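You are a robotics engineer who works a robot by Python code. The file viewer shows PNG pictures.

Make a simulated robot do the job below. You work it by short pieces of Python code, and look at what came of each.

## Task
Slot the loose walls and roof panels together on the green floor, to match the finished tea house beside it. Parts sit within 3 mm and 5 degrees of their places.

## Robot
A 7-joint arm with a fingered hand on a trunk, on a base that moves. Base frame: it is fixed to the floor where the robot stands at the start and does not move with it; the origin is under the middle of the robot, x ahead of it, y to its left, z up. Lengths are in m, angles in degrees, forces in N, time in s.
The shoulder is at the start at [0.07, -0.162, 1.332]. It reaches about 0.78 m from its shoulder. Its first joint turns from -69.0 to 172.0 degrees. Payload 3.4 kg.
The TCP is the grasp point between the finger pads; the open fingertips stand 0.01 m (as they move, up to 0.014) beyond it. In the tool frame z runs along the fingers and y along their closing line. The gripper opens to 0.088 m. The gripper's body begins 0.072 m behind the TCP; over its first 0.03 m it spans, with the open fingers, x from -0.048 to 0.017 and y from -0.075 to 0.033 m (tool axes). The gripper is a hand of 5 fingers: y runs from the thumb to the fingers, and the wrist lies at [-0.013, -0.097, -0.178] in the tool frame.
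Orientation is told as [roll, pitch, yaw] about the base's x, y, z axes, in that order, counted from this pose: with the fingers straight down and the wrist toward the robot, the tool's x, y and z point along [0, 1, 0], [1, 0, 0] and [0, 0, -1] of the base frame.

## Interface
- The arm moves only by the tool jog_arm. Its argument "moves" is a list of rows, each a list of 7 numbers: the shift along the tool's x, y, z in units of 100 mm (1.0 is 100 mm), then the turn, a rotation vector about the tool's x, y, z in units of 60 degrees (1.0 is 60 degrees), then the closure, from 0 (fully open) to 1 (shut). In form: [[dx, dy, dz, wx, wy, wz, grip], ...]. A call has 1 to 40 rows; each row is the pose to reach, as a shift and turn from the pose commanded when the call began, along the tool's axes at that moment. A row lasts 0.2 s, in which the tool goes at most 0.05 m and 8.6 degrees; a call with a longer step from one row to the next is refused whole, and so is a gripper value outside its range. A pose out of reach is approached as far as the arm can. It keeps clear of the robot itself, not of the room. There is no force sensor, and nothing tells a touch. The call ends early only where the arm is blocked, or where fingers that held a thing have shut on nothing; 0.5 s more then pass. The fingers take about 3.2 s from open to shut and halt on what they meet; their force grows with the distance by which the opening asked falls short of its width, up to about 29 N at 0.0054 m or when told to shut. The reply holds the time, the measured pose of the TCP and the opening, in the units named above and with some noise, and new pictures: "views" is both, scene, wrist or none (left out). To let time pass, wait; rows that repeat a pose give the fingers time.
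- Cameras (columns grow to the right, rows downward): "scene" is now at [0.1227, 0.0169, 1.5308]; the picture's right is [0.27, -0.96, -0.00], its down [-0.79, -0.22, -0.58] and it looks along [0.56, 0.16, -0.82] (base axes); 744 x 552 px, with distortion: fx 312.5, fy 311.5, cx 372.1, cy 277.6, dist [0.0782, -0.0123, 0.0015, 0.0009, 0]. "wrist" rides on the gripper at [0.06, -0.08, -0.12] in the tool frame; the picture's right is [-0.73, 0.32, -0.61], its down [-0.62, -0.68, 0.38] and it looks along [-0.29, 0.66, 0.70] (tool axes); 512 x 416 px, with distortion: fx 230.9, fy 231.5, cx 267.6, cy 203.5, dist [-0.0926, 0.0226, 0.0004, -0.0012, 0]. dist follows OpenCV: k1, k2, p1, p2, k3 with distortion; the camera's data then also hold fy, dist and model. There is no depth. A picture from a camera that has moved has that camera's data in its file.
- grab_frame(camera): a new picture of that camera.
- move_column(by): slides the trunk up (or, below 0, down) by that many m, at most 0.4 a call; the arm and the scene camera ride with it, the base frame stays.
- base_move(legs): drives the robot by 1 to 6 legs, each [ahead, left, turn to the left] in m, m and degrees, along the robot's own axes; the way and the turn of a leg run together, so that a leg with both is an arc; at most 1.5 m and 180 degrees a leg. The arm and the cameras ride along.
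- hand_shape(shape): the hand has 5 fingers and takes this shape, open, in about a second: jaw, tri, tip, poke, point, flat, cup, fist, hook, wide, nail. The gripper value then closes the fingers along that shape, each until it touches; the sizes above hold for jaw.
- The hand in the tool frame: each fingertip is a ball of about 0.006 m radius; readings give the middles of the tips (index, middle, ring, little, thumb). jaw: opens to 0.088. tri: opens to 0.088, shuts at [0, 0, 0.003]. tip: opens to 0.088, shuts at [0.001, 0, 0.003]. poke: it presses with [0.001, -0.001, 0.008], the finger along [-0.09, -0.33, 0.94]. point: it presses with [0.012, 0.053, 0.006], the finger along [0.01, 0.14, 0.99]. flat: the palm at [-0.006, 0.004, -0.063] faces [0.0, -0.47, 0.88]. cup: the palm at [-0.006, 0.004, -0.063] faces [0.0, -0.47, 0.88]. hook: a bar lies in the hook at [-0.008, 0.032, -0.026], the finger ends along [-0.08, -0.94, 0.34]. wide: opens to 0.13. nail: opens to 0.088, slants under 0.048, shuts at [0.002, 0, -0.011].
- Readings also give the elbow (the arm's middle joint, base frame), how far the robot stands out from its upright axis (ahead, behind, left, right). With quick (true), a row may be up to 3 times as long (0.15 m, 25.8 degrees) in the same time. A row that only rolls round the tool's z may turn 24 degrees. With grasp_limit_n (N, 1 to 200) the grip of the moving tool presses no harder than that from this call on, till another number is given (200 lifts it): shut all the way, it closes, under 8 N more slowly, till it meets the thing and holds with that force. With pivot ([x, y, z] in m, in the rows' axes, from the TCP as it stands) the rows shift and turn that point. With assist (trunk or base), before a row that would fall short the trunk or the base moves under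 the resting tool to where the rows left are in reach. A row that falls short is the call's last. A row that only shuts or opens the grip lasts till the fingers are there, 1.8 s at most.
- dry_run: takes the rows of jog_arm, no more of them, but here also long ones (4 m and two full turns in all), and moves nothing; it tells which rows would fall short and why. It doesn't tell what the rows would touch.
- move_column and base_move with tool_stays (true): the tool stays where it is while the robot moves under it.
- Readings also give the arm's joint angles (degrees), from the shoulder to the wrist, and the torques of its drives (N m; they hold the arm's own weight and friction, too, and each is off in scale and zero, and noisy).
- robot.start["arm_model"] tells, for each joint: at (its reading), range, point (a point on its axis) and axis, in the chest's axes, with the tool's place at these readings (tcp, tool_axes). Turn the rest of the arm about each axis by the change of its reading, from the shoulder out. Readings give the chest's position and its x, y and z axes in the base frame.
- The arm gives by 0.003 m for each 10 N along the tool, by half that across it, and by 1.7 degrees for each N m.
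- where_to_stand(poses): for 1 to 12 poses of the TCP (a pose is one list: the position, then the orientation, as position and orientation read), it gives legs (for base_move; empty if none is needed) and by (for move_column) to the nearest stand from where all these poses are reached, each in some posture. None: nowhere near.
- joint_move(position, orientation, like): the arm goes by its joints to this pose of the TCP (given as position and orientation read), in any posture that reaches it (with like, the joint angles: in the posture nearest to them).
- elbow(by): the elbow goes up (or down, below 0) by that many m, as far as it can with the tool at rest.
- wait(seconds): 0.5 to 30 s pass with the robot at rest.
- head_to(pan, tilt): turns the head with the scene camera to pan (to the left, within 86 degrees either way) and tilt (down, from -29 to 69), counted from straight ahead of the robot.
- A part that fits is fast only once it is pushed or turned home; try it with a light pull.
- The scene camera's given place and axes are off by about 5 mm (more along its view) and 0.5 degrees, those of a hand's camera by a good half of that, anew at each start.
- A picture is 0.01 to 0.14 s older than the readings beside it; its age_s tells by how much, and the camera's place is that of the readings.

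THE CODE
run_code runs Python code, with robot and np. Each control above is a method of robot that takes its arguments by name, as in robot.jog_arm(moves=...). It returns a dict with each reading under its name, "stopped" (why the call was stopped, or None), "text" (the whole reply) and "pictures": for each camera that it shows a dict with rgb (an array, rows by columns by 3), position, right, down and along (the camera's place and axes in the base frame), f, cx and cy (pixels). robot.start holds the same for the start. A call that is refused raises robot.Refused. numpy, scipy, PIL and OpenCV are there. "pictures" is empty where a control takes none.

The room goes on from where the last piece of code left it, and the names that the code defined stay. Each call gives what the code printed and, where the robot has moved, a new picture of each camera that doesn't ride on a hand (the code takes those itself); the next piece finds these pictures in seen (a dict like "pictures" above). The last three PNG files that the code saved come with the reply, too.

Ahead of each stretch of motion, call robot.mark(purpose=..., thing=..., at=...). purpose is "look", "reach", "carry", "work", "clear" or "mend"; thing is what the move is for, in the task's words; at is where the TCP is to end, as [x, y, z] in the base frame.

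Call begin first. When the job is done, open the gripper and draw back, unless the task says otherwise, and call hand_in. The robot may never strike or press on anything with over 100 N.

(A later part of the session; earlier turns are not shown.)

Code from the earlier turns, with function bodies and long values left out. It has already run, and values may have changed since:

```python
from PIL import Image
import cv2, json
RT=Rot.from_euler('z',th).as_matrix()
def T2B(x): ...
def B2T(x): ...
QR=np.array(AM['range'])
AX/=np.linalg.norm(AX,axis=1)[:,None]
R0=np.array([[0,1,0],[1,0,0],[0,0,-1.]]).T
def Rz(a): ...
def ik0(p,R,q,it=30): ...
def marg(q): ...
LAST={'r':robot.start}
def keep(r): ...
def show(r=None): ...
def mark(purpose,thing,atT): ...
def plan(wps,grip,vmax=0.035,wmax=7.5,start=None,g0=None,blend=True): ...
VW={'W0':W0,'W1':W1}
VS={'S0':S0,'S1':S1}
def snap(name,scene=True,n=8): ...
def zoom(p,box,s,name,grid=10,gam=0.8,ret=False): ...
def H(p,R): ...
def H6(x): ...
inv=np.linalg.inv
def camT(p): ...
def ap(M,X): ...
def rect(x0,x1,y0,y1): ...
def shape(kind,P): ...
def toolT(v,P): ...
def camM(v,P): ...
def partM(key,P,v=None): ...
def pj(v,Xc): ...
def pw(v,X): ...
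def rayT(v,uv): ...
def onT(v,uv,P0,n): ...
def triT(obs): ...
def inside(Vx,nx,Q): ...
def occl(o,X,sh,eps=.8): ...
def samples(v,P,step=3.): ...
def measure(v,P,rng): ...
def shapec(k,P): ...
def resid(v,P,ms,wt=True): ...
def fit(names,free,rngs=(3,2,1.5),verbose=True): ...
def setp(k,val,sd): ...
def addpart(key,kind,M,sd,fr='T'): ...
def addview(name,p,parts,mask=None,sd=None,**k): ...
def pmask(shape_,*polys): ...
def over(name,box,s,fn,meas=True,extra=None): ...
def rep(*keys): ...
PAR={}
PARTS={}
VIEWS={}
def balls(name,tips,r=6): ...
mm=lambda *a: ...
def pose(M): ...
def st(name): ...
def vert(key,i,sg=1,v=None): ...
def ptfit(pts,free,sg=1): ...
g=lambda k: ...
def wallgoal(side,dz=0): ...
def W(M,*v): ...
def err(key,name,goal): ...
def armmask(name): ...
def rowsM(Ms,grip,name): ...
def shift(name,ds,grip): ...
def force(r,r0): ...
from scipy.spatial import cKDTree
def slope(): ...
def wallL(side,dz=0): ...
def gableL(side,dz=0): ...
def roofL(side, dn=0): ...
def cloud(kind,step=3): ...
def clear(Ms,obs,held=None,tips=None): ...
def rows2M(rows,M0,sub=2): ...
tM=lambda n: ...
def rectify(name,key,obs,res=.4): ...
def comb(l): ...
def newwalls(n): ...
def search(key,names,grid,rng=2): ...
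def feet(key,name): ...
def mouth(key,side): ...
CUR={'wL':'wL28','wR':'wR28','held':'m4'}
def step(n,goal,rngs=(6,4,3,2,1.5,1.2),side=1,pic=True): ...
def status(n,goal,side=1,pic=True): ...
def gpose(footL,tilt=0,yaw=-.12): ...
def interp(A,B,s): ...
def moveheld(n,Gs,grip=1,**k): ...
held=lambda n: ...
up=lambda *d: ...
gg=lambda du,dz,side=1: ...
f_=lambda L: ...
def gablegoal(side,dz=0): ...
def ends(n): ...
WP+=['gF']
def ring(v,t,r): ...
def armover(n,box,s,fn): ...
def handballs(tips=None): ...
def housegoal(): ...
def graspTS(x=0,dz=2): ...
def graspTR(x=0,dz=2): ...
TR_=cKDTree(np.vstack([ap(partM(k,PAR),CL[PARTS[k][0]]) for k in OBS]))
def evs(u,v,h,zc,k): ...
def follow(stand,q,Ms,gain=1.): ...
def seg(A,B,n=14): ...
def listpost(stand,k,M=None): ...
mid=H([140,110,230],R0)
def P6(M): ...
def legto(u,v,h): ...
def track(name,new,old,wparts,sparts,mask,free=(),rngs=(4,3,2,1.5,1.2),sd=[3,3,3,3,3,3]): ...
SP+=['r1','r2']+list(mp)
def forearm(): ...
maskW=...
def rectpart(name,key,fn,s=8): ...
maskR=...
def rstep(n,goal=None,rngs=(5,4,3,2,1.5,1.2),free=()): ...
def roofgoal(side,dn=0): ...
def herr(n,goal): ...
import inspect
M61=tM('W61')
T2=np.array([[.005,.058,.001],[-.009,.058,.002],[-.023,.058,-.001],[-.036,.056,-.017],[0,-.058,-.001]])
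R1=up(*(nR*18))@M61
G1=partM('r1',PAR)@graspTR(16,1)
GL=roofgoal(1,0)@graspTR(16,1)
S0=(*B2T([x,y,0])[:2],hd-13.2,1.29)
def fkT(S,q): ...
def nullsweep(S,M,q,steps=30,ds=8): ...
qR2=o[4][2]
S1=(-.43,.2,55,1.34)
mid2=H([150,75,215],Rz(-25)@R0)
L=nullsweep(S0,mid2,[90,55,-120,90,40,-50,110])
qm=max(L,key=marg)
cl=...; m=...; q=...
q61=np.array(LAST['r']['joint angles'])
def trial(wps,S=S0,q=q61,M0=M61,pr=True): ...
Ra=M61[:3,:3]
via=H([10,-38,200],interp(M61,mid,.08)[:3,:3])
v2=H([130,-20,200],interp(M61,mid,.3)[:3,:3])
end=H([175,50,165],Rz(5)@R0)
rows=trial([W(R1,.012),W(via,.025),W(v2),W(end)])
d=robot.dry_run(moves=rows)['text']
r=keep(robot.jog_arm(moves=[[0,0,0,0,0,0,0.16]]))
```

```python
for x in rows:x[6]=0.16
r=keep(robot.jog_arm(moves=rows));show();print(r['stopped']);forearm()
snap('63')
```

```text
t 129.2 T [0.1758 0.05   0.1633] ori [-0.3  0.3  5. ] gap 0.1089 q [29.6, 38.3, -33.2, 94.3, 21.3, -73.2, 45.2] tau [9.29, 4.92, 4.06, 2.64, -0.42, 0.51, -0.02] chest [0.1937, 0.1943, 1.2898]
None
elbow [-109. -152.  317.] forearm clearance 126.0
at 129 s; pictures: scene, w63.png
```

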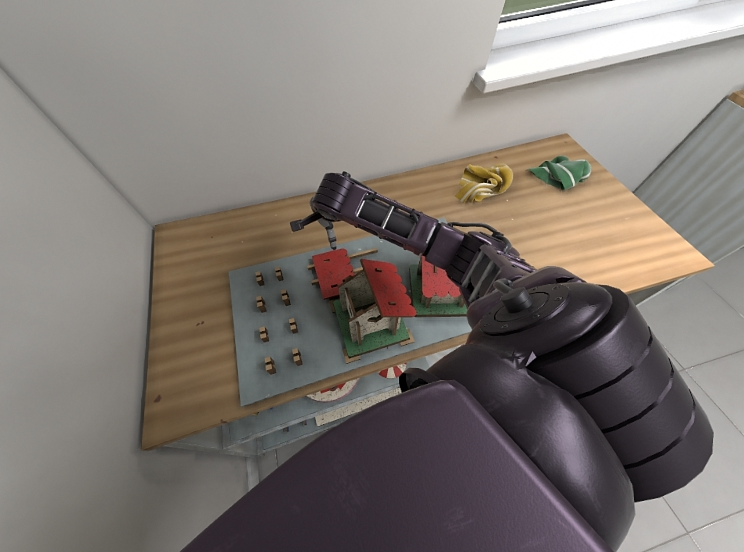

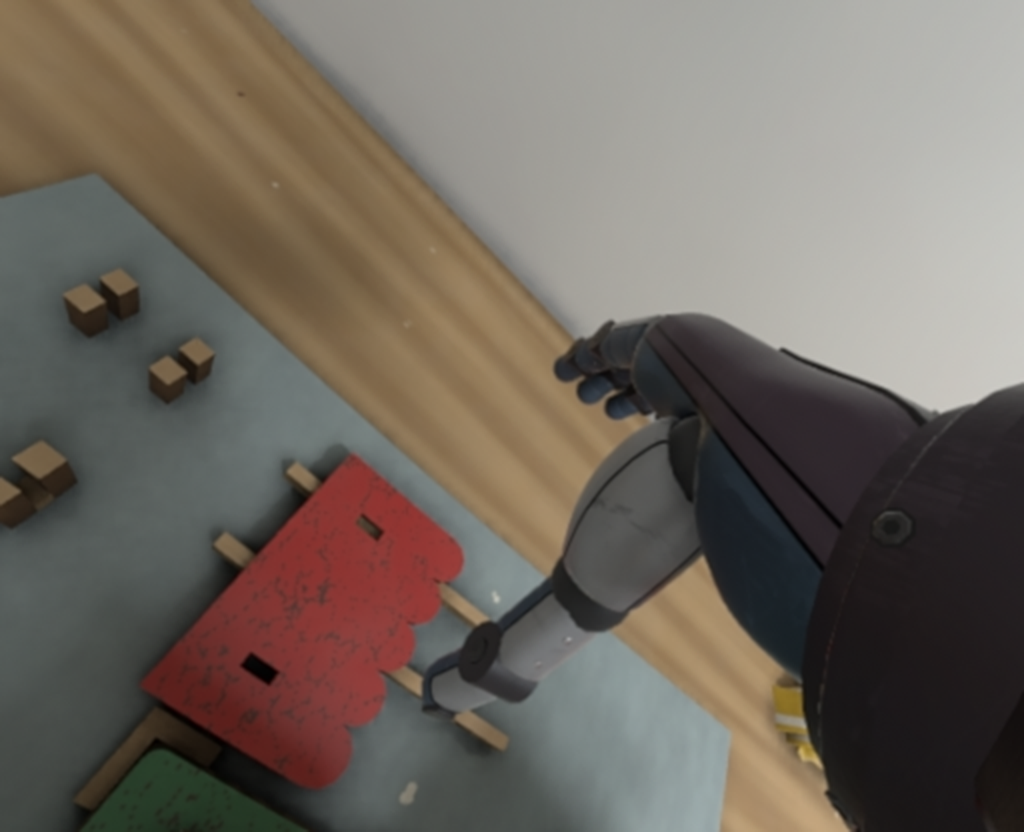

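```python
WP+=['rR'];SP+=['rR']
track('63',None,None,f_(WP),f_(SP),maskW,free=['r1'])
print(pose(partM('r1',PAR)))
G1=partM('r1',PAR)@graspTR(16,1)
M63=tM('W63');q63=np.array(LAST['r']['joint angles'])
def follow2(S,q,Ms,lim=8):
    u,v,h,zc=S;Rc=Rz(h);c=np.array([u,v,zc-.765]);out=[]
    cost=lambda q:np.sum(np.maximum(0,lim-(q-QR[:,0]))**2+np.maximum(0,lim-(QR[:,1]-q))**2)
    for M in Ms:
        p=Rc.T@(M[:3,3]/1000-c);R=Rc.T@M[:3,:3];q,e,J,pts=ik0(p,R,q)
        for it in range(6):
            if cost(q)==0:break
            nv=np.linalg.svd(J)[2][-1];s=min((-2,0,2),key=lambda s:cost(q+nv*s)+.01*abs(s))
            if s==0:break
            q,e,J,pts=ik0(p,R,q+nv*s)
        P=(pts@Rc.T+c)*1000;cl=(TR_.query(np.linspace(P[5],P[3],12))[0]-np.linspace(35,48,12)).min()
        out.append((marg(q) if e<1e-3 else -99,cl,q))
    return out
def whole(S,q,pr=False):
    mm_=[]
    for s in np.linspace(0,1,10):
        m,cl,q=follow2(np.array(S0)*(1-s)+np.array(S)*s,q,[M63])[0];mm_.append(m)
    a=follow2(S,q,seg(M63,up(40)@G1,12)+seg(up(40)@G1,G1,3))
    L40=roofgoal(1,30)@graspTR(16,1)
    b=follow2(S,a[-1][2],seg(G1,up(15,10,80)@G1,4)+seg(up(15,10,80)@G1,mid,12)+seg(mid,L40,14)+seg(L40,GL,3))
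    print(S,'base',round(min(mm_)),q.round().astype(int),'grasp',round(min(x[0] for x in a)),a[-1][2].round().astype(int),'carry',round(min(x[0] for x in b)),'minq6',round(min(abs(x[2][5]) for x in b)),b[-1][2].round().astype(int),'cl',round(min(x[1] for x in a+b)))
for S in [(-.423,.097,20,1.29),(-.43,.15,35,1.29),(-.43,.2,35,1.29),(-.43,.2,45,1.29),(-.43,.16,55,1.29),(-.43,.2,55,1.29),(-.45,.2,55,1.29),(-.43,.2,55,1.34),(-.43,.16,55,1.34),(-.43,.2,45,1.34),(-.43,.2,65,1.29)]:
    whole(S,q63)
```

```text
{'W63': (175, 0.1), 'S63': (311, 0.16)}
r1 [144.1   98.16  16.69] rot [ 0.02  0.01 -0.11] sd [0.23 0.36 0.72 0.1  0.1  0.17]
dW63 [ 0.19  1.75  1.52 -0.13 -0.07  0.04] sd [0.55 0.47 0.72 0.16 0.17 0.16]
tool [176.57  50.38 161.21  -0.27   0.22   5.07]
[ 144.1    98.16   16.69 -179.99   -0.02   89.89]
(-0.423, 0.097, 20, 1.29) base 9 [ 29  39 -33  94  22 -72  45] grasp -99 [  50   -5 -136  -15  103  -76  119] carry -99 minq6 49 [  85  -32  -50  -94  101  -49 -138] cl 86
(-0.43, 0.15, 35, 1.29) base 9 [  0  65 -14 101  32 -58  56] grasp -7 [  59   38 -113   45   75  -72  148] carry 8 minq6 52 [  94   78 -138  125   62  -53    0] cl 99
(-0.43, 0.2, 35, 1.29) base 9 [-13  73  -8  99  37 -48  58] grasp -5 [  53   45 -100   49   65  -73  145] carry 8 minq6 53 [  95   90 -138  124   63  -54  -13] cl 98
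(-0.43, 0.2, 45, 1.29) base 8 [-58  71  31 100  37 -41  63] grasp -3 [ 39  58 -84  56  62 -73 147] carry 8 minq6 49 [  74  103 -122  125   62  -49  -14] cl 100
(-0.43, 0.16, 55, 1.29) base 9 [-57  56  40 103  36 -49  55] grasp -3 [ 28  64 -73  59  64 -73 151] carry 6 minq6 38 [  47  106 -106  128   56  -38    1] cl 102
(-0.43, 0.2, 55, 1.29) base 8 [-58  50  46 100  41 -46  43] grasp -1 [ 13  65 -54  59  58 -73 146] carry 7 minq6 14 [-13 111 -68 125  24 -15  39] cl 100
(-0.45, 0.2, 55, 1.29) base 9 [-57  54  44  95  44 -44  43] grasp -1 [ 16  62 -52  50  56 -73 140] carry 7 minq6 10 [-18 112 -63 121  31 -11  34] cl 98
(-0.43, 0.2, 55, 1.34) base 7 [-59  57  32  92  34 -34  58] grasp 1 [ 13  51 -39  38  44 -70 135] carry 8 minq6 16 [-43 105 -44 118   3 -16  62] cl 103
(-0.43, 0.16, 55, 1.34) base 8 [-58  64  25  96  27 -37  73] grasp 2 [ 23  51 -59  38  55 -69 141] carry 8 minq6 27 [  5  96 -75 120  42 -29  18] cl 103
(-0.43, 0.2, 45, 1.34) base 9 [-43  74   8  93  29 -34  74] grasp 1 [ 31  44 -65  32  50 -69 135] carry 6 minq6 34 [  40   93 -100  118   54  -36   -3] cl 103
(-0.43, 0.2, 65, 1.29) base 8 [-58  35  58  97  45 -49  29] grasp -1 [-19  63 -17  59  53 -73 143] carry 7 minq6 15 [-23 112 -78 123 -48 -18 115] cl 100
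at 129 s; pictures: none, as the robot has not moved
```

```python
L=nullsweep(S0,M63,q63)
for q in L[::2]: print(q.round(),round(marg(q)),fkT(S0,q)[1][3].round())
for ez in (380,450):
    qe=min(L,key=lambda q:abs(fkT(S0,q)[1][3][2]-ez));print(ez,qe.round())
    for S in [(-.43,.2,35,1.29),(-.43,.2,45,1.29),(-.43,.16,55,1.29),(-.43,.2,55,1.29),(-.46,.2,55,1.29),(-.46,.2,48,1.29),(-.43,.2,55,1.34)]:
        whole(S,qe)
```

```text
[ 35. -22.  45.  94. -22. -72. -31.] 1 [-160.  123.  297.]
[ 30. -16.  36.  94. -17. -75. -22.] 6 [-165.   94.  277.]
[ 26. -10.  26.  94. -12. -77. -14.] 4 [-167.   60.  262.]
[ 23.  -2.  17.  94.  -7. -79.  -4.] 2 [-166.   23.  253.]
[ 22.   5.   9.  94.  -1. -79.   5.] 2 [-161.  -14.  251.]
[ 21.  13.   0.  94.   4. -79.  14.] 2 [-153.  -51.  255.]
[ 22.  21.  -9.  94.  10. -78.  24.] 3 [-142.  -86.  267.]
[ 24.  29. -18.  94.  15. -76.  32.] 5 [-129. -116.  284.]
[ 27.  35. -28.  94.  19. -74.  41.] 7 [-115. -140.  306.]
[ 32.  41. -39.  94.  23. -71.  49.] 10 [-101. -158.  330.]
[ 38.  46. -50.  94.  27. -68.  56.] 13 [ -87. -170.  355.]
[ 45.  49. -61.  94.  29. -64.  62.] 17 [ -74. -177.  379.]
[ 53.  51. -73.  94.  32. -61.  69.] 20 [ -63. -180.  402.]
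[ 61.  52. -85.  94.  33. -58.  74.] 23 [ -52. -179.  424.]
[ 69.  52. -97.  94.  35. -55.  80.] 26 [ -42. -175.  446.]
[  77.   51. -109.   94.   36.  -51.   86.] 30 [ -33. -168.  468.]
[  84.   48. -121.   94.   37.  -48.   93.] 26 [ -24. -157.  490.]
[  91.   45. -132.   94.   37.  -44.  100.] 15 [ -16. -143.  512.]
[  97.   41. -142.   94.   36.  -39.  109.] 5 [  -9. -123.  533.]
380 [ 45.  49. -61.  94.  29. -64.  62.]
(-0.43, 0.2, 35, 1.29) base 17 [ 25  85 -59  99  35 -39  76] grasp 3 [  58   44 -113   49   74  -69  147] carry 8 minq6 53 [  96   90 -139  124   63  -54  -13] cl 104
(-0.43, 0.2, 45, 1.29) base 17 [ 16  97 -67 100  22 -28 104] grasp 6 [  49   58 -103   56   71  -67  149] carry 8 minq6 49 [  73  103 -121  125   62  -49  -14] cl 107
(-0.43, 0.16, 55, 1.29) base 17 [ 15 103 -77 103   7 -28 128] grasp 8 [ 37  65 -90  59  71 -68 153] carry 6 minq6 38 [  48  106 -106  128   56  -38    1] cl 107
(-0.43, 0.2, 55, 1.29) base 17 [ 21 105 -87 100  -4 -22 139] grasp 9 [ 22  67 -71  59  64 -69 148] carry 7 minq6 14 [-14 111 -67 125  23 -15  40] cl 106
(-0.46, 0.2, 55, 1.29) base 17 [ 21 103 -84  92   5 -17 129] grasp 8 [ 25  62 -68  45  65 -68 138] carry 7 minq6 8 [-20 112 -61 119  37 -10  29] cl 102
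(-0.46, 0.2, 48, 1.29) base 17 [ 16  97 -68  93  27 -22 100] grasp 7 [ 41  56 -89  42  69 -68 139] carry 8 minq6 41 [  56  103 -106  120   69  -42  -18] cl 102
(-0.43, 0.2, 55, 1.34) base 17 [  6  97 -78  92 -15 -24 152] grasp 11 [ 20  54 -62  38  59 -65 139] carry 8 minq6 16 [-42 105 -44 118   4 -16  61] cl 108
450 [ 69.  52. -97.  94.  35. -55.  80.]
(-0.43, 0.2, 35, 1.29) base 26 [  63   85 -100   99   34  -36   81] grasp 8 [  59   44 -116   49   76  -68  147] carry 8 minq6 53 [  96   90 -139  124   63  -54  -13] cl 105
(-0.43, 0.2, 45, 1.29) base 26 [  58   97 -103  100   27  -30   92] grasp 8 [  49   58 -104   56   71  -67  149] carry 8 minq6 49 [  74  103 -122  125   62  -49  -14] cl 107
(-0.43, 0.16, 55, 1.29) base 26 [  56  104 -108  103   20  -30  107] grasp 13 [  49   64 -110   59   79  -63  154] carry 6 minq6 38 [  46  106 -105  128   56  -38    1] cl 113
(-0.43, 0.2, 55, 1.29) base 26 [  58  107 -113  100   16  -23  109] grasp 17 [  50   66 -118   59   84  -56  152] carry 10 minq6 22 [ 17 109 -89 125  48 -22   9] cl 117
(-0.46, 0.2, 55, 1.29) base 26 [  57  104 -110   92   25  -20  100] grasp 19 [  47   62 -115   45   90  -57  141] carry 12 minq6 26 [ 29 108 -94 119  67 -26 -11] cl 114
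(-0.46, 0.2, 48, 1.29) base 26 [  58   97 -104   93   34  -25   87] grasp 11 [  47   55 -103   42   78  -64  140] carry 8 minq6 42 [  57  103 -107  120   69  -42  -18] cl 106
(-0.43, 0.2, 55, 1.34) base 26 [  48   97 -115   92   -7  -23  138] grasp 20 [  36   55 -106   38   87  -54  143] carry 17 minq6 19 [  3  99 -80 118  34 -20  24] cl 116
at 129 s; pictures: none, as the robot has not moved
```

```python
mark('reach','roof panel',G1[:3,3]/1000)
r=keep(robot.elbow(by=0.14));show();print(r['stopped']);forearm()
if r['joint angles'][2]<-85:
    leg=legto(-.46,.195,55);print(leg)
    r=keep(robot.base_move(legs=[leg],tool_stays=True));show();print(r['stopped'],r['text'][:300]);forearm()
    x,y,hd=r['robot x, y, heading'];S1=(*B2T([x,y,0])[:2],hd-13.2,r['chest position'][2]);print(S1)
snap('64')
```

```text
t 131.0 T [0.1761 0.0503 0.1631] ori [-0.3  0.4  5. ] gap 0.1089 q [71.9, 51.6, -100.8, 94.2, 35.5, -54.5, 82.2] tau [10.7, 0.96, 5.07, -0.73, -0.44, 0.2, -0.06] chest [0.194, 0.1943, 1.2902]
None
elbow [ -39. -178.  454.] forearm clearance 144.0
[0.03074512270235009, 0.10223722737694745, 35.300000000000004]
t 136.4 T [0.1754 0.0481 0.1614] ori [-0.2  0.4  4.9] gap 0.1089 q [59.3, 104.9, -110.3, 94.3, 28.3, -21.8, 96.0] tau [1.1, 6.99, 3.58, -1.98, -0.36, 0.07, 0.02] chest [0.1342, 0.2806, 1.2861]
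None time: 136.4
position: [0.7878, 0.2854, 0.9264]
orientation: [-0.2, 0.4, 18.1]
finger_gap: 0.1089
shape: wide
fingertips: [[0.0058, 0.0602, -0.0035], [-0.0095, 0.0597, -0.0036], [-0.0233, 0.0608, -0.0055], [-0.0349, 0.0584, -0.0228], [0.0002, -0.0613, -0.0051]]
joint angles: [59.3, 104.9, -110.3, 94.
elbow [-69. -58. 541.] forearm clearance 142.0
(np.float64(-0.4629985224142452), np.float64(0.1959020628840485), 55.0, 1.2861)
at 136 s; pictures: scene, w64.png
```

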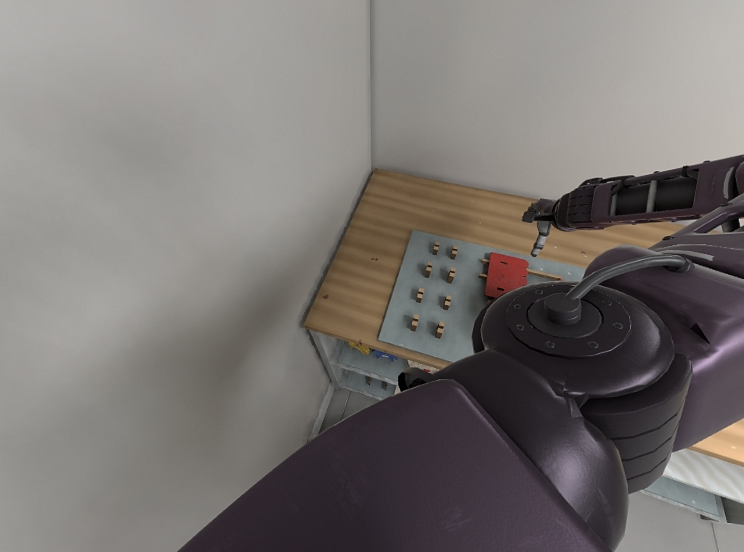

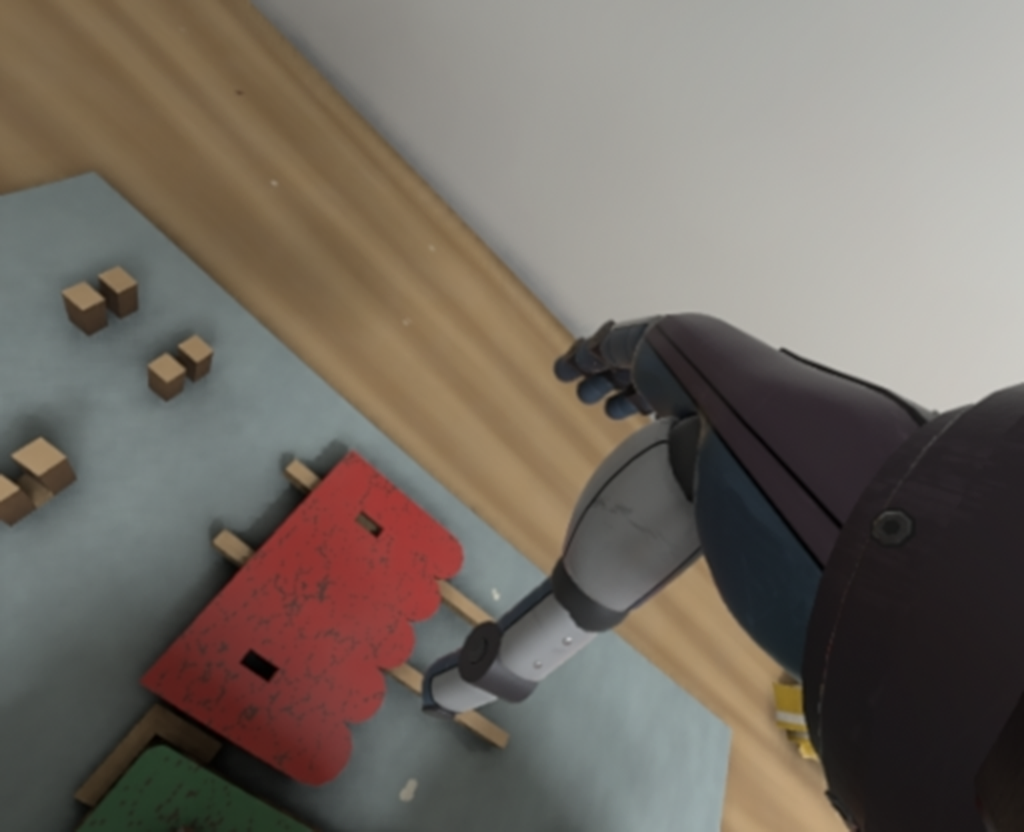

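```python
def trackW(name,new,old,wparts,mask,free=(),rngs=(5,4,3,2,1.5,1.2),sd=[3]*6,vsd=[2.5]*3+[.3]*3):
    if new: addpart(new,PARTS[old][0],partM(old,PAR),sd,PARTS[old][2])
    n=[new] if new else []
    addview('W'+name,VW['W'+name],wparts+n,mask,sd=vsd)
    fit(['W'+name],n+['dW'+name]+list(free),rngs=rngs)
    rep(*n,*free,'dW'+name);print('tool',pose(tM('W'+name)))
trackW('64',None,None,f_(WP),maskW)
print({k:round(float(g(k)),2) for k in ('Rw','Rt','rs','ws','gs','Ga')},slope())
D=inv(roofgoal(1))@partM('rR',PAR);t=g('Rt')/2
cs=ap(D,np.array([[-20,0,t],[-20,0,-t],[-20,-30,t]]));print('right panel corners in left panel frame',cs.round(1))
D2=inv(partM('mra',PAR))@partM('mrb',PAR);print('model',ap(D2,np.array([[-20,0,t],[-20,0,-t],[-20,-30,t]])).round(1))
tr=cKDTree(ap(D,np.array([[x,y,z] for x in np.arange(-40,0,.5) for y,z in [(0,z) for z in np.linspace(-t,t,12)]+[(y,t) for y in np.linspace(-20,0,40)]])))
for zt in(-1,0,1,2):
    print(zt,[ (d,round(tr.query([23,6,zt+d])[0]-6,1)) for d in (7,6,5,4,3,2)])
for k in('W54','W55','W56','W57'):print(k,VW[k]['rd']['fingertips'])
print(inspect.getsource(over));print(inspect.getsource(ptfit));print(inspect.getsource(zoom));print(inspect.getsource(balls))
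```

```text
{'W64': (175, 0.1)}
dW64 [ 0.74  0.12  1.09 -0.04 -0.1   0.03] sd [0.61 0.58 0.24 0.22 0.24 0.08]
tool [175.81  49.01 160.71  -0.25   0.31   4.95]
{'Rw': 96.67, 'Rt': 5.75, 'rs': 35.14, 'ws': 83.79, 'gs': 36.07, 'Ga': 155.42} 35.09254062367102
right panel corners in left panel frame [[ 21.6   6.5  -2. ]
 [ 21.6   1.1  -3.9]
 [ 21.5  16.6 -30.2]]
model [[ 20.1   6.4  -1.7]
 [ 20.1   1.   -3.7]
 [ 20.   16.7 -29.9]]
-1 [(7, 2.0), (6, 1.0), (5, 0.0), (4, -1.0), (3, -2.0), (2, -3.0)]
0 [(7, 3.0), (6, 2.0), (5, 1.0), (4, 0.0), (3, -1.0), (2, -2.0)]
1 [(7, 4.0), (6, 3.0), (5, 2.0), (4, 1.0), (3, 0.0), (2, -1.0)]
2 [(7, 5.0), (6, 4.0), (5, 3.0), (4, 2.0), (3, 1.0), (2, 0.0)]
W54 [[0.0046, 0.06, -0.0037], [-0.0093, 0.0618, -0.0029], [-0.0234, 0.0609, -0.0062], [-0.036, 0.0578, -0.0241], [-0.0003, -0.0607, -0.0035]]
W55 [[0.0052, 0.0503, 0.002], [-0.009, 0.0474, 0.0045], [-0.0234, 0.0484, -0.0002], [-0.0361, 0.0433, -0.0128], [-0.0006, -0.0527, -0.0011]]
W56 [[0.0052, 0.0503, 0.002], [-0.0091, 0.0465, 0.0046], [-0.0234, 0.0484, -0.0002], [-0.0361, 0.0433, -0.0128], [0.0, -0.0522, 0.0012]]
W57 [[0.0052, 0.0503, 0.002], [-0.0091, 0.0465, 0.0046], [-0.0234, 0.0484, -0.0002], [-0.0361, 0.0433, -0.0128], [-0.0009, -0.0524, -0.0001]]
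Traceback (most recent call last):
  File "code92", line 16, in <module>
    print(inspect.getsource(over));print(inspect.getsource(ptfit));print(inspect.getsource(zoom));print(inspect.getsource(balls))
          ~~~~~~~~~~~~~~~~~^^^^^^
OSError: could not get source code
at 136 s; pictures: none, as the robot has not moved
```

```python
from PIL import ImageDraw
def projV(name,X):
    v=VIEWS[name];p=VW[name] if name in VW else VS[name];C=camM(v,PAR);Xc=ap(inv(C),X)
    K=np.array([[p['f'],0,p['cx']],[0,p['fy'],p['cy']],[0,0,1.]])
    return cv2.projectPoints(Xc.astype(float),np.zeros(3),np.zeros(3),K,np.array(p['dist'],float))[0][:,0]
def ortho(name,M,xr,yr,s=6,fn='o.png',pts=[]):
    xs=np.arange(xr[0],xr[1],1/s);ys=np.arange(yr[1],yr[0],-1/s);X,Y=np.meshgrid(xs,ys)
    uv=projV(name,ap(M,np.c_[X.ravel(),Y.ravel(),0*X.ravel()])).astype(np.float32).reshape(*X.shape,2)
    p=VW[name] if name in VW else VS[name]
    im=Image.fromarray((255*(cv2.remap(p['rgb'],uv[...,0],uv[...,1],cv2.INTER_CUBIC)/255.)**.7).astype(np.uint8));d=ImageDraw.Draw(im)
    f=lambda x,y:((x-xr[0])*s,(yr[1]-y)*s)
    for x in range(int(np.ceil(xr[0]/10))*10,xr[1],10): d.line([f(x,yr[0]),f(x,yr[0]+3)],fill='yellow');d.text(f(x,yr[0]+5),str(x),fill='yellow')
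    for y in range(int(np.ceil(yr[0]/10))*10,yr[1],10): d.line([f(xr[0],y),f(xr[0]+3,y)],fill='yellow');d.text(f(xr[0]+3,y),str(y),fill='yellow')
    for x,y,r in pts: d.ellipse([*f(x-r,y+r),*f(x+r,y-r)],outline='cyan')
    im.save(fn)
tips=np.array(LAST['r']['fingertips'])*1000
pp=ap(graspTR(23,0),tips)
ortho('W64',partM('r1',PAR)@up(-2.9),(-80,80),(-130,30),6,'o1.png',[(x,y,6) for x,y,z in pp])
ortho('W64',partM('r1',PAR)@up(2.9),(-80,80),(-130,30),6,'o2.png',[(x,y,6) for x,y,z in pp])
```

```text
at 136 s; pictures: o1.png, o2.png
```

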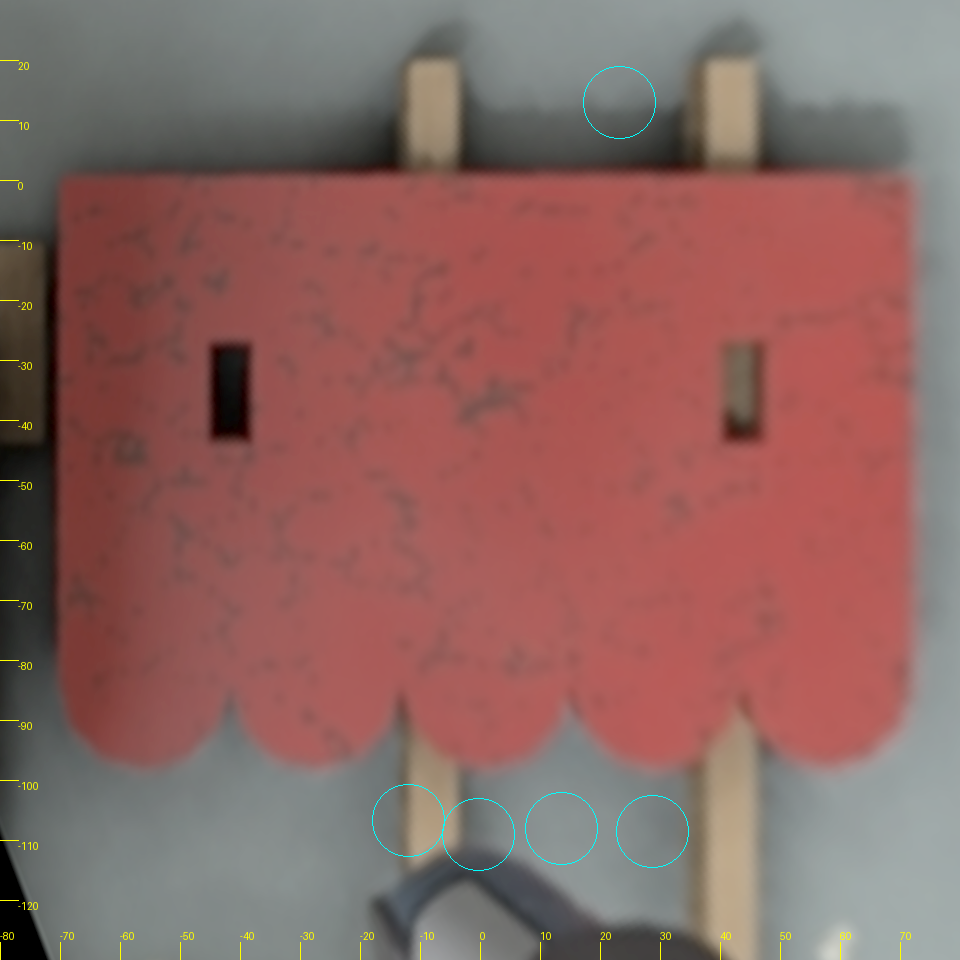

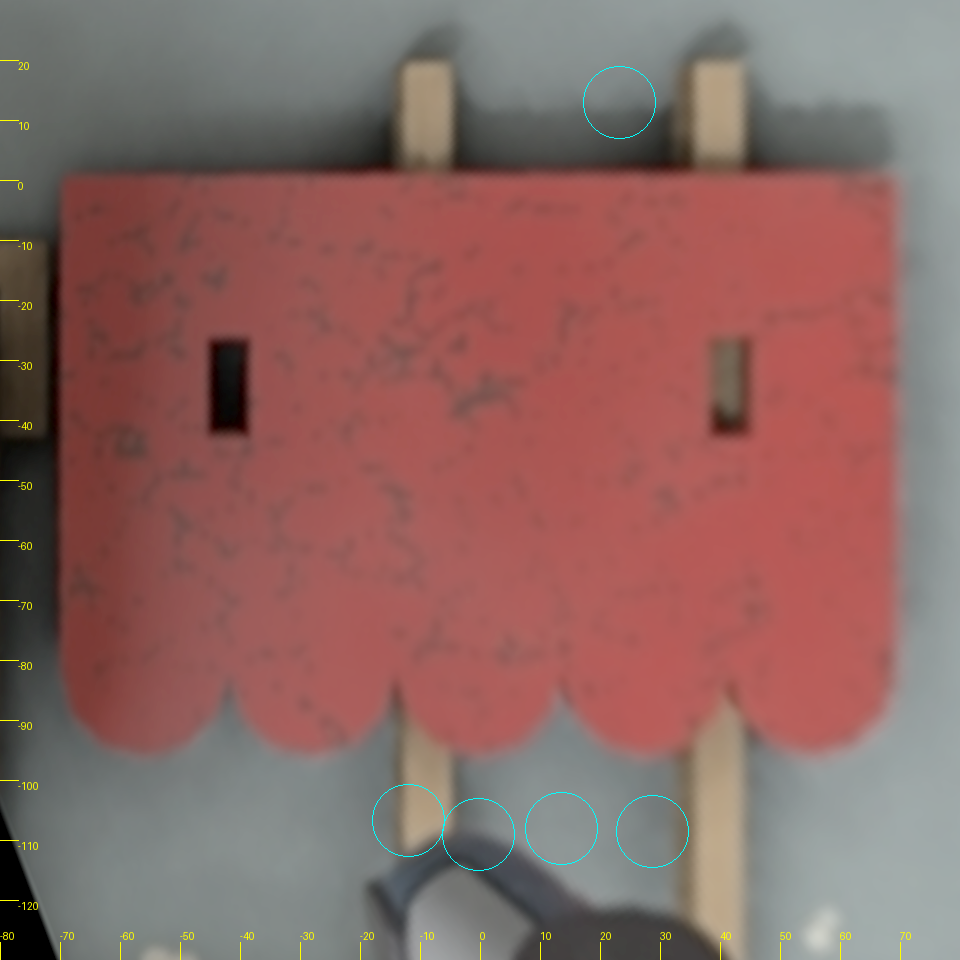

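```python
GT=graspTR(24.5,-1.2);G1=partM('r1',PAR)@GT;M64=tM('W64');q=np.array(LAST['r']['joint angles'])
rows=plan([W(up(25)@G1)],0.16,start=st('W64'));Ms=rows2M(rows,M64)
clear(Ms+[G1],['rR','gB50','wL50','r1'])
o=follow2(S1,q,Ms+[G1]);print(min(a[0] for a in o),o[-1][2].round())
d=robot.dry_run(moves=rows+rowsM([G1],.16,'W64'))['text'];print(len(rows),d)
assert d.startswith('every')
mark('reach','roof panel',G1[:3,3]/1000)
r=keep(robot.jog_arm(moves=rows));show();forearm()
snap('65');trackW('65',None,None,f_(WP),maskW)
print(pose(inv(G1)@tM('W65')@H([0,0,0],R0)), (inv(partM('r1',PAR))@tM('W65')).round(3))
```

```text
{'r1': (4, 'f0', 29)}
20.873985433392548 [  46.   59. -114.   39.   92.  -58.  137.]
14 every row is in reach
fingertips at the last pose, as now bent (base frame): [[0.798, 0.228, 0.786], [0.784, 0.224, 0.785], [0.771, 0.22, 0.788], [0.758, 0.22, 0.805], [0.766, 0.344, 0.787]]
t 140.4 T [0.1667 0.0494 0.042 ] ori [  0.    0.2 -90. ] gap 0.1089 q [53.2, 66.8, -115.7, 53.0, 85.6, -60.4, 143.8] tau [6.29, 7.6, 1.16, -2.75, -0.46, -0.27, 0.02] chest [0.1363, 0.2819, 1.2869]
elbow [ -5.  92. 424.] forearm clearance 128.0
{'W65': (342, 0.19)}
dW65 [ 0.59 -1.26  1.27 -0.18 -0.01  0.  ] sd [0.07 0.09 0.19 0.04 0.08 0.04]
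tool [165.42  49.85  40.42  -0.13   0.09 -89.9 ]
[ -3.09  -0.07 -24.95   0.06  -0.12  -0.21] [[  1.      0.004  -0.002  21.412]
 [  0.004  -1.      0.001 -48.258]
 [ -0.002  -0.001  -1.     23.746]
 [  0.      0.      0.      1.   ]]
at 140 s; pictures: scene, w65.png
```

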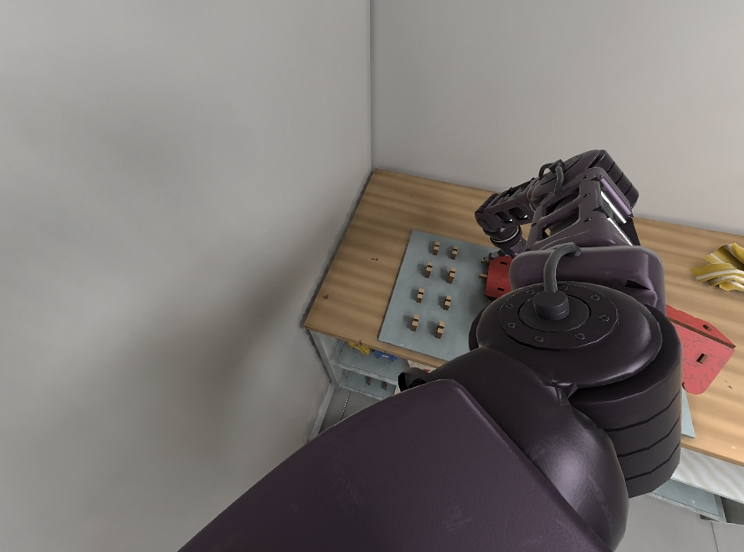

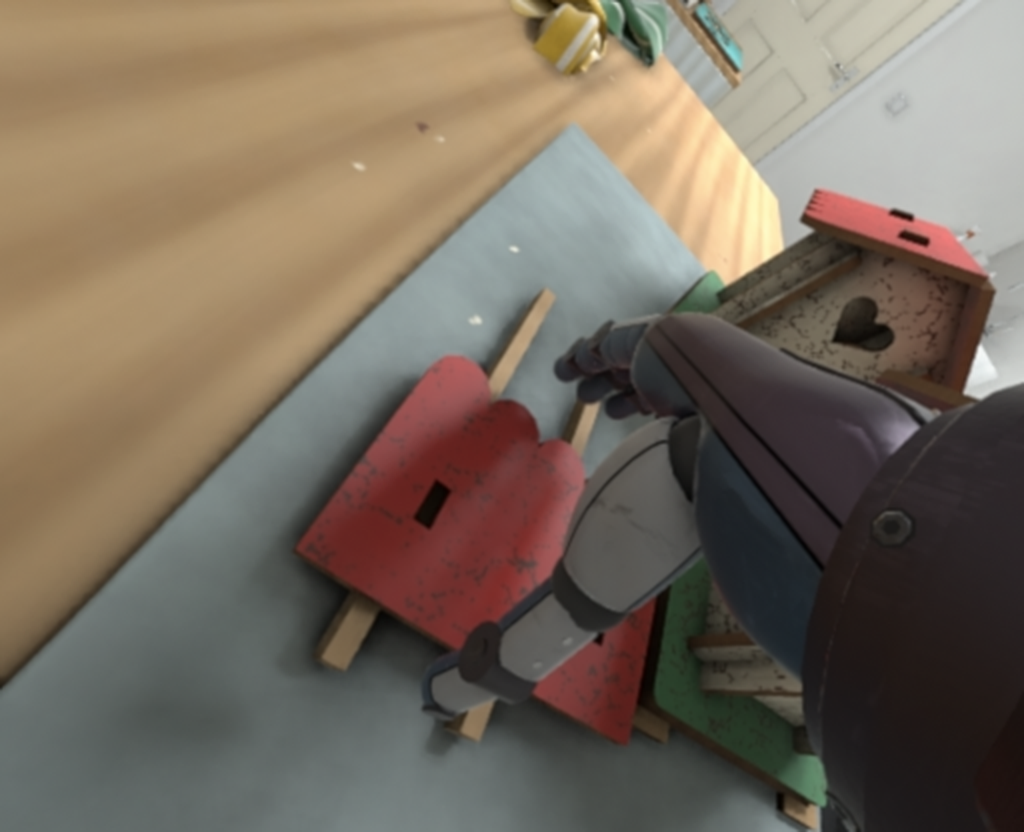

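```python
print({k:PARTS[k][0] for k in f_(WP)})
for k in f_(WP): print(k,partM(k,PAR)[:3,3].round(1),partM(k,PAR)[:3,0].round(2))
print(list(VS.keys()))
k0=list(VS.keys())[0]
a=Image.fromarray(VS[k0]['rgb']);a.resize((1488,1104),Image.LANCZOS).save('o1.png')
ks=['W2','W4','W16','W24','W26','W40','W42','W50','W51','W52','W19','W57']
im=Image.new('RGB',(512*4,416*3))
for i,k in enumerate(ks):
    b=Image.fromarray(VW[k]['rgb']);ImageDraw.Draw(b).text((5,5),k,fill='yellow');im.paste(b,(512*(i%4),416*(i//4)))
im.save('o2.png')
```

```text
{'F': 'floor', 'wL50': 'wall', 'wR50': 'wall', 'r1': 'roof', 'mF': 'floor', 'mwa': 'wall', 'mwb': 'wall', 'mga': 'gable', 'mgb': 'gable0', 'mra': 'roof', 'mrb': 'roof', 'gB50': 'gable0', 'gF50': 'gable', 'rR': 'roof'}
F [-14.4   2.5   9.8] [ 1. -0.  0.]
wL50 [-14.1  44.6  17. ] [ 1.   -0.   -0.01]
wR50 [-14.6 -39.4  17.1] [ 1. -0.  0.]
r1 [144.1  98.2  16.7] [ 1. -0. -0.]
mF [  12.2 -197.4    9.7] [0.29 0.96 0.  ]
mwa [ -27.3 -186.1   16.5] [ 0.29  0.96 -0.  ]
mwb [  52.  -209.9   17.3] [ 0.29  0.96 -0.  ]
mga [  24.4 -157.3   16.8] [ 0.96 -0.29 -0.  ]
mgb [   0.7 -238.4   16.6] [ 0.96 -0.29 -0.  ]
mra [  10.1 -196.9  174.5] [-0.29 -0.96  0.  ]
mrb [  14.4 -198.3  174.4] [0.29 0.96 0.  ]
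gB50 [27.5  2.8 17.1] [-0.02 -1.    0.  ]
gF50 [-57.1   2.6  16.9] [-0.01 -1.   -0.  ]
rR [-14.9   0.3 174.1] [1.   0.01 0.  ]
['S0', 'S1', 'S2', 'S3', 'S4', 'S5', 'S6', 'S7', 'S8', 'S9', 'S10', 'S11', 'S12', 'S13', 'S14', 'S15', 'S16', 'S17', 'S18', 'S19', 'S20', 'S21', 'S22', 'S23', 'S24', 'S25', 'S26', 'S27', 'S28', 'S29', 'S30', 'S31', 'S32', 'S33', 'S34', 'S35', 'S36', 'S37', 'S38', 'S39', 'S40', 'S41', 'S42', 'S43', 'S44', 'S45', 'S46', 'S47', 'S48', 'S49', 'S50', 'S51', 'S52', 'S53', 'S54', 'S55', 'S56', 'S57', 'S58', 'S59', 'S60', 'S61', 'S62', 'S63', 'S64', 'S65']
at 140 s; pictures: o1.png
```

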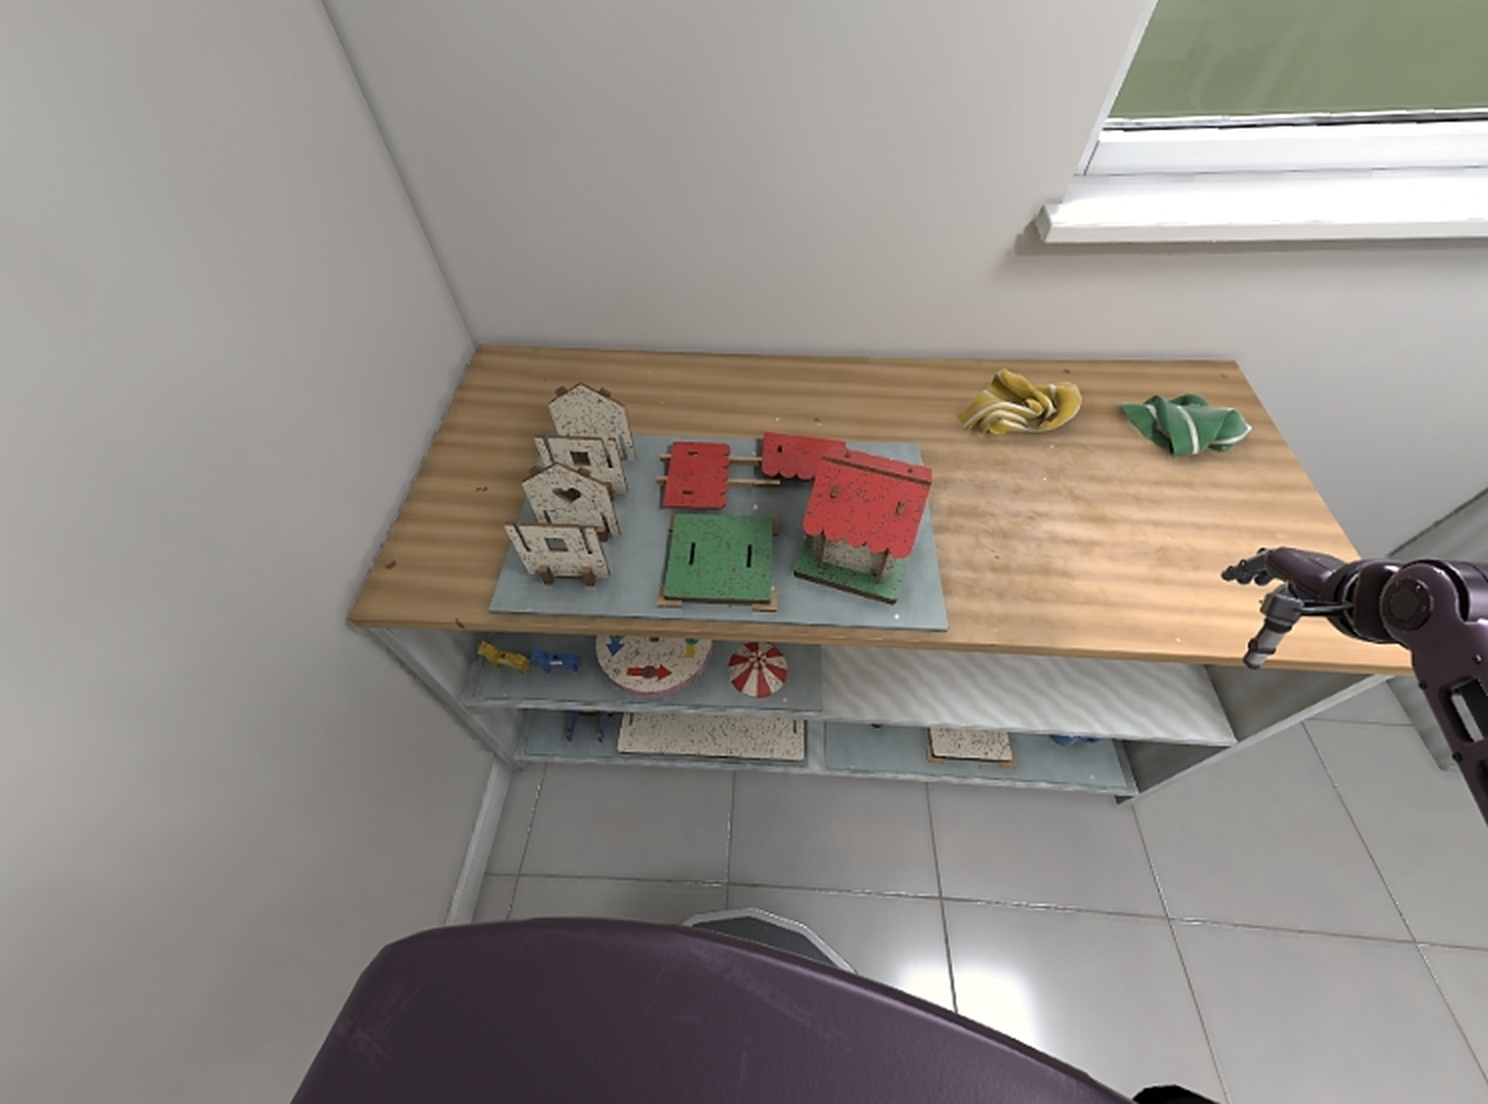

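```python
r=keep(robot.jog_arm(moves=rowsM([up(16)@G1,up(7)@G1,up(2)@G1,G1],.16,'W65')));show()
snap('66');trackW('66',None,None,f_(WP),maskW,free=['r1'])
D=inv(partM('r1',PAR))@tM('W66');print(D.round(3));print(ap(D,np.array(r['fingertips'])*1000).round(1))
```

```text
t 141.6 T [0.1696 0.0502 0.0171] ori [ -0.2   0.3 -90.5] gap 0.1089 q [47.3, 60.6, -113.5, 41.6, 91.0, -58.3, 138.5] tau [5.92, 7.69, 1.03, -3.51, -0.43, -0.19, 0.05] chest [0.1363, 0.282, 1.2869]
{'W66': (359, 0.14)}
r1 [142.34  97.43  17.27] rot [-0.02  0.02  0.21] sd [0.29 0.21 0.26 0.09 0.09 0.1 ]
dW66 [-1.24 -1.24  0.49 -0.07  0.03 -0.18] sd [0.23 0.22 0.27 0.05 0.09 0.07]
tool [167.15  49.24  16.98  -0.2    0.3  -90.25]
[[  1.     -0.008  -0.003  24.629]
 [ -0.008  -1.      0.006 -48.283]
 [ -0.003  -0.006  -1.     -0.293]
 [  0.      0.      0.      1.   ]]
[[  30.  -108.5    2.9]
 [  14.7 -107.9    3. ]
 [   0.9 -108.9    4.9]
 [ -10.7 -106.5   22.3]
 [  25.3   13.     5.1]]
at 142 s; pictures: scene, w66.png
```

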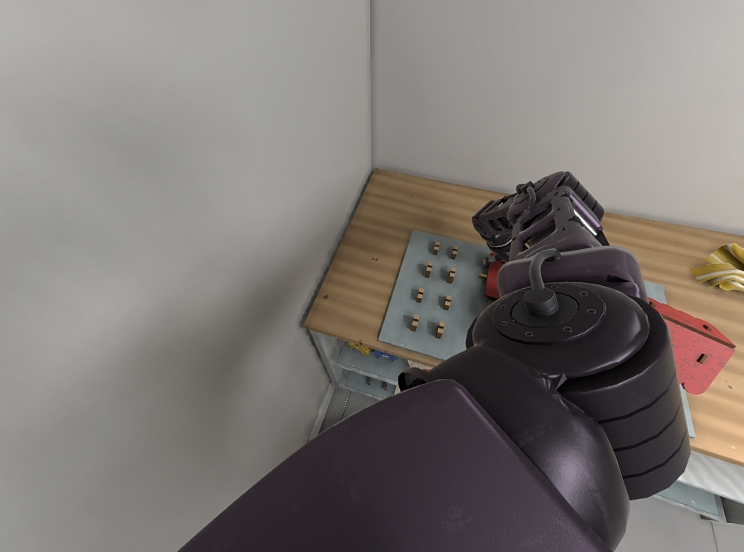

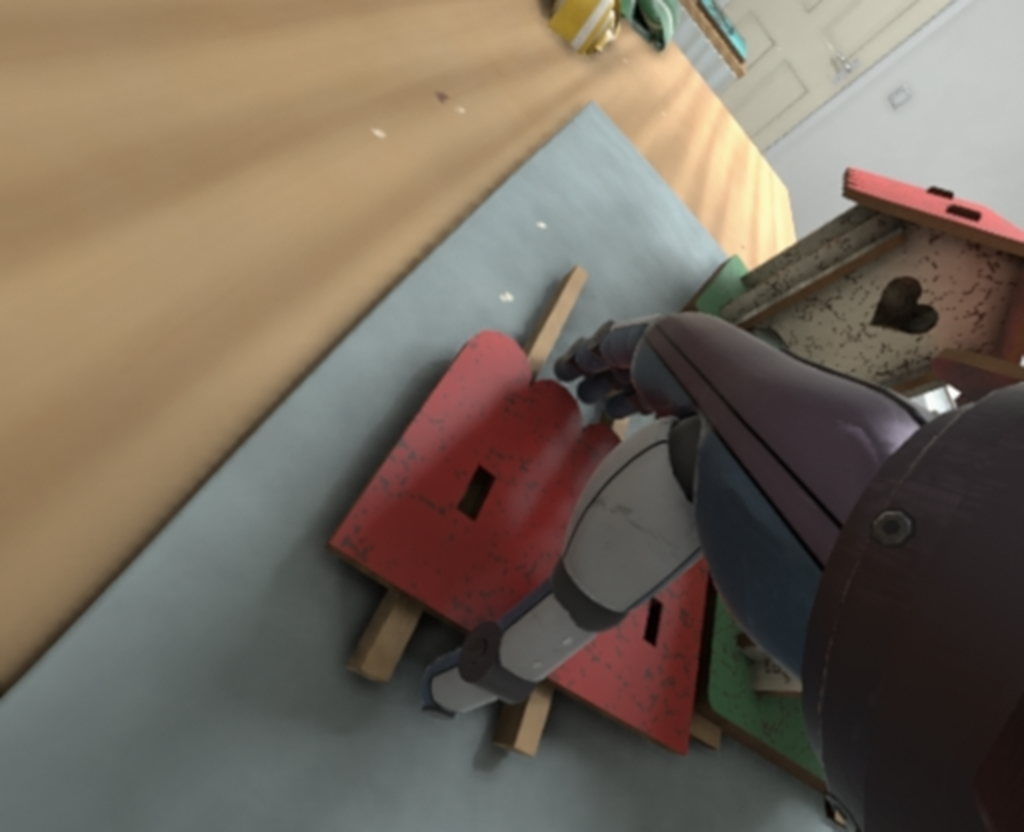

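```python
rows=shift('W66',[[0,0,-1.4]],.16)+shift('W66',[[0,0,-1.4]],1)
r=keep(robot.jog_arm(moves=rows,grasp_limit_n=8));show();print(r['fingertips'],r['stopped'])
WP.remove('r1');SP.remove('r1')
snap('67');addpart('p1','roof',inv(up(-1.2)@tM('W66'))@partM('r1',PAR),[3]*6,'tool')
trackW('67','H67','p1',f_(WP),maskR);CUR['held']='H67'
print('tips in panel',ap(inv(partM('H67',PAR)),np.array(r['fingertips'])*1000).round(1).tolist(),pose(held('67')))
```

```text
t 143.6 T [0.1701 0.0499 0.0167] ori [ -0.1   0.1 -90.5] gap 0.1024 q [47.0, 60.3, -113.4, 40.9, 91.1, -58.3, 138.3] tau [6.3, 7.5, 0.32, -3.5, -0.56, -0.4, 0.04] chest [0.1359, 0.2821, 1.2869]
[[0.0047, 0.052, -0.0001], [-0.0097, 0.0434, 0.0031], [-0.0235, 0.0506, -0.0001], [-0.0345, 0.0446, -0.0147], [0.0002, -0.0555, -0.0031]] None
{'W67': (352, 0.12)}
H67 [-25.04 -51.16  -0.52] rot [-0.28 -0.18 -0.09] sd [0.1  0.12 0.32 0.26 0.14 0.08]
dW67 [-1.33 -0.9   0.18 -0.02 -0.06 -0.12] sd [0.24 0.22 0.31 0.05 0.12 0.08]
tool [167.53  48.81  16.24  -0.18   0.15 -90.27]
tips in panel [[28.8, -103.4, -1.5], [14.4, -94.7, -4.6], [0.6, -101.8, -1.5], [-10.4, -95.8, 13.2], [25.3, 4.1, 2.6]] [ 142.73  100.08   16.97 -179.82    0.46   90.28]
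at 144 s; pictures: scene, w67.png
```

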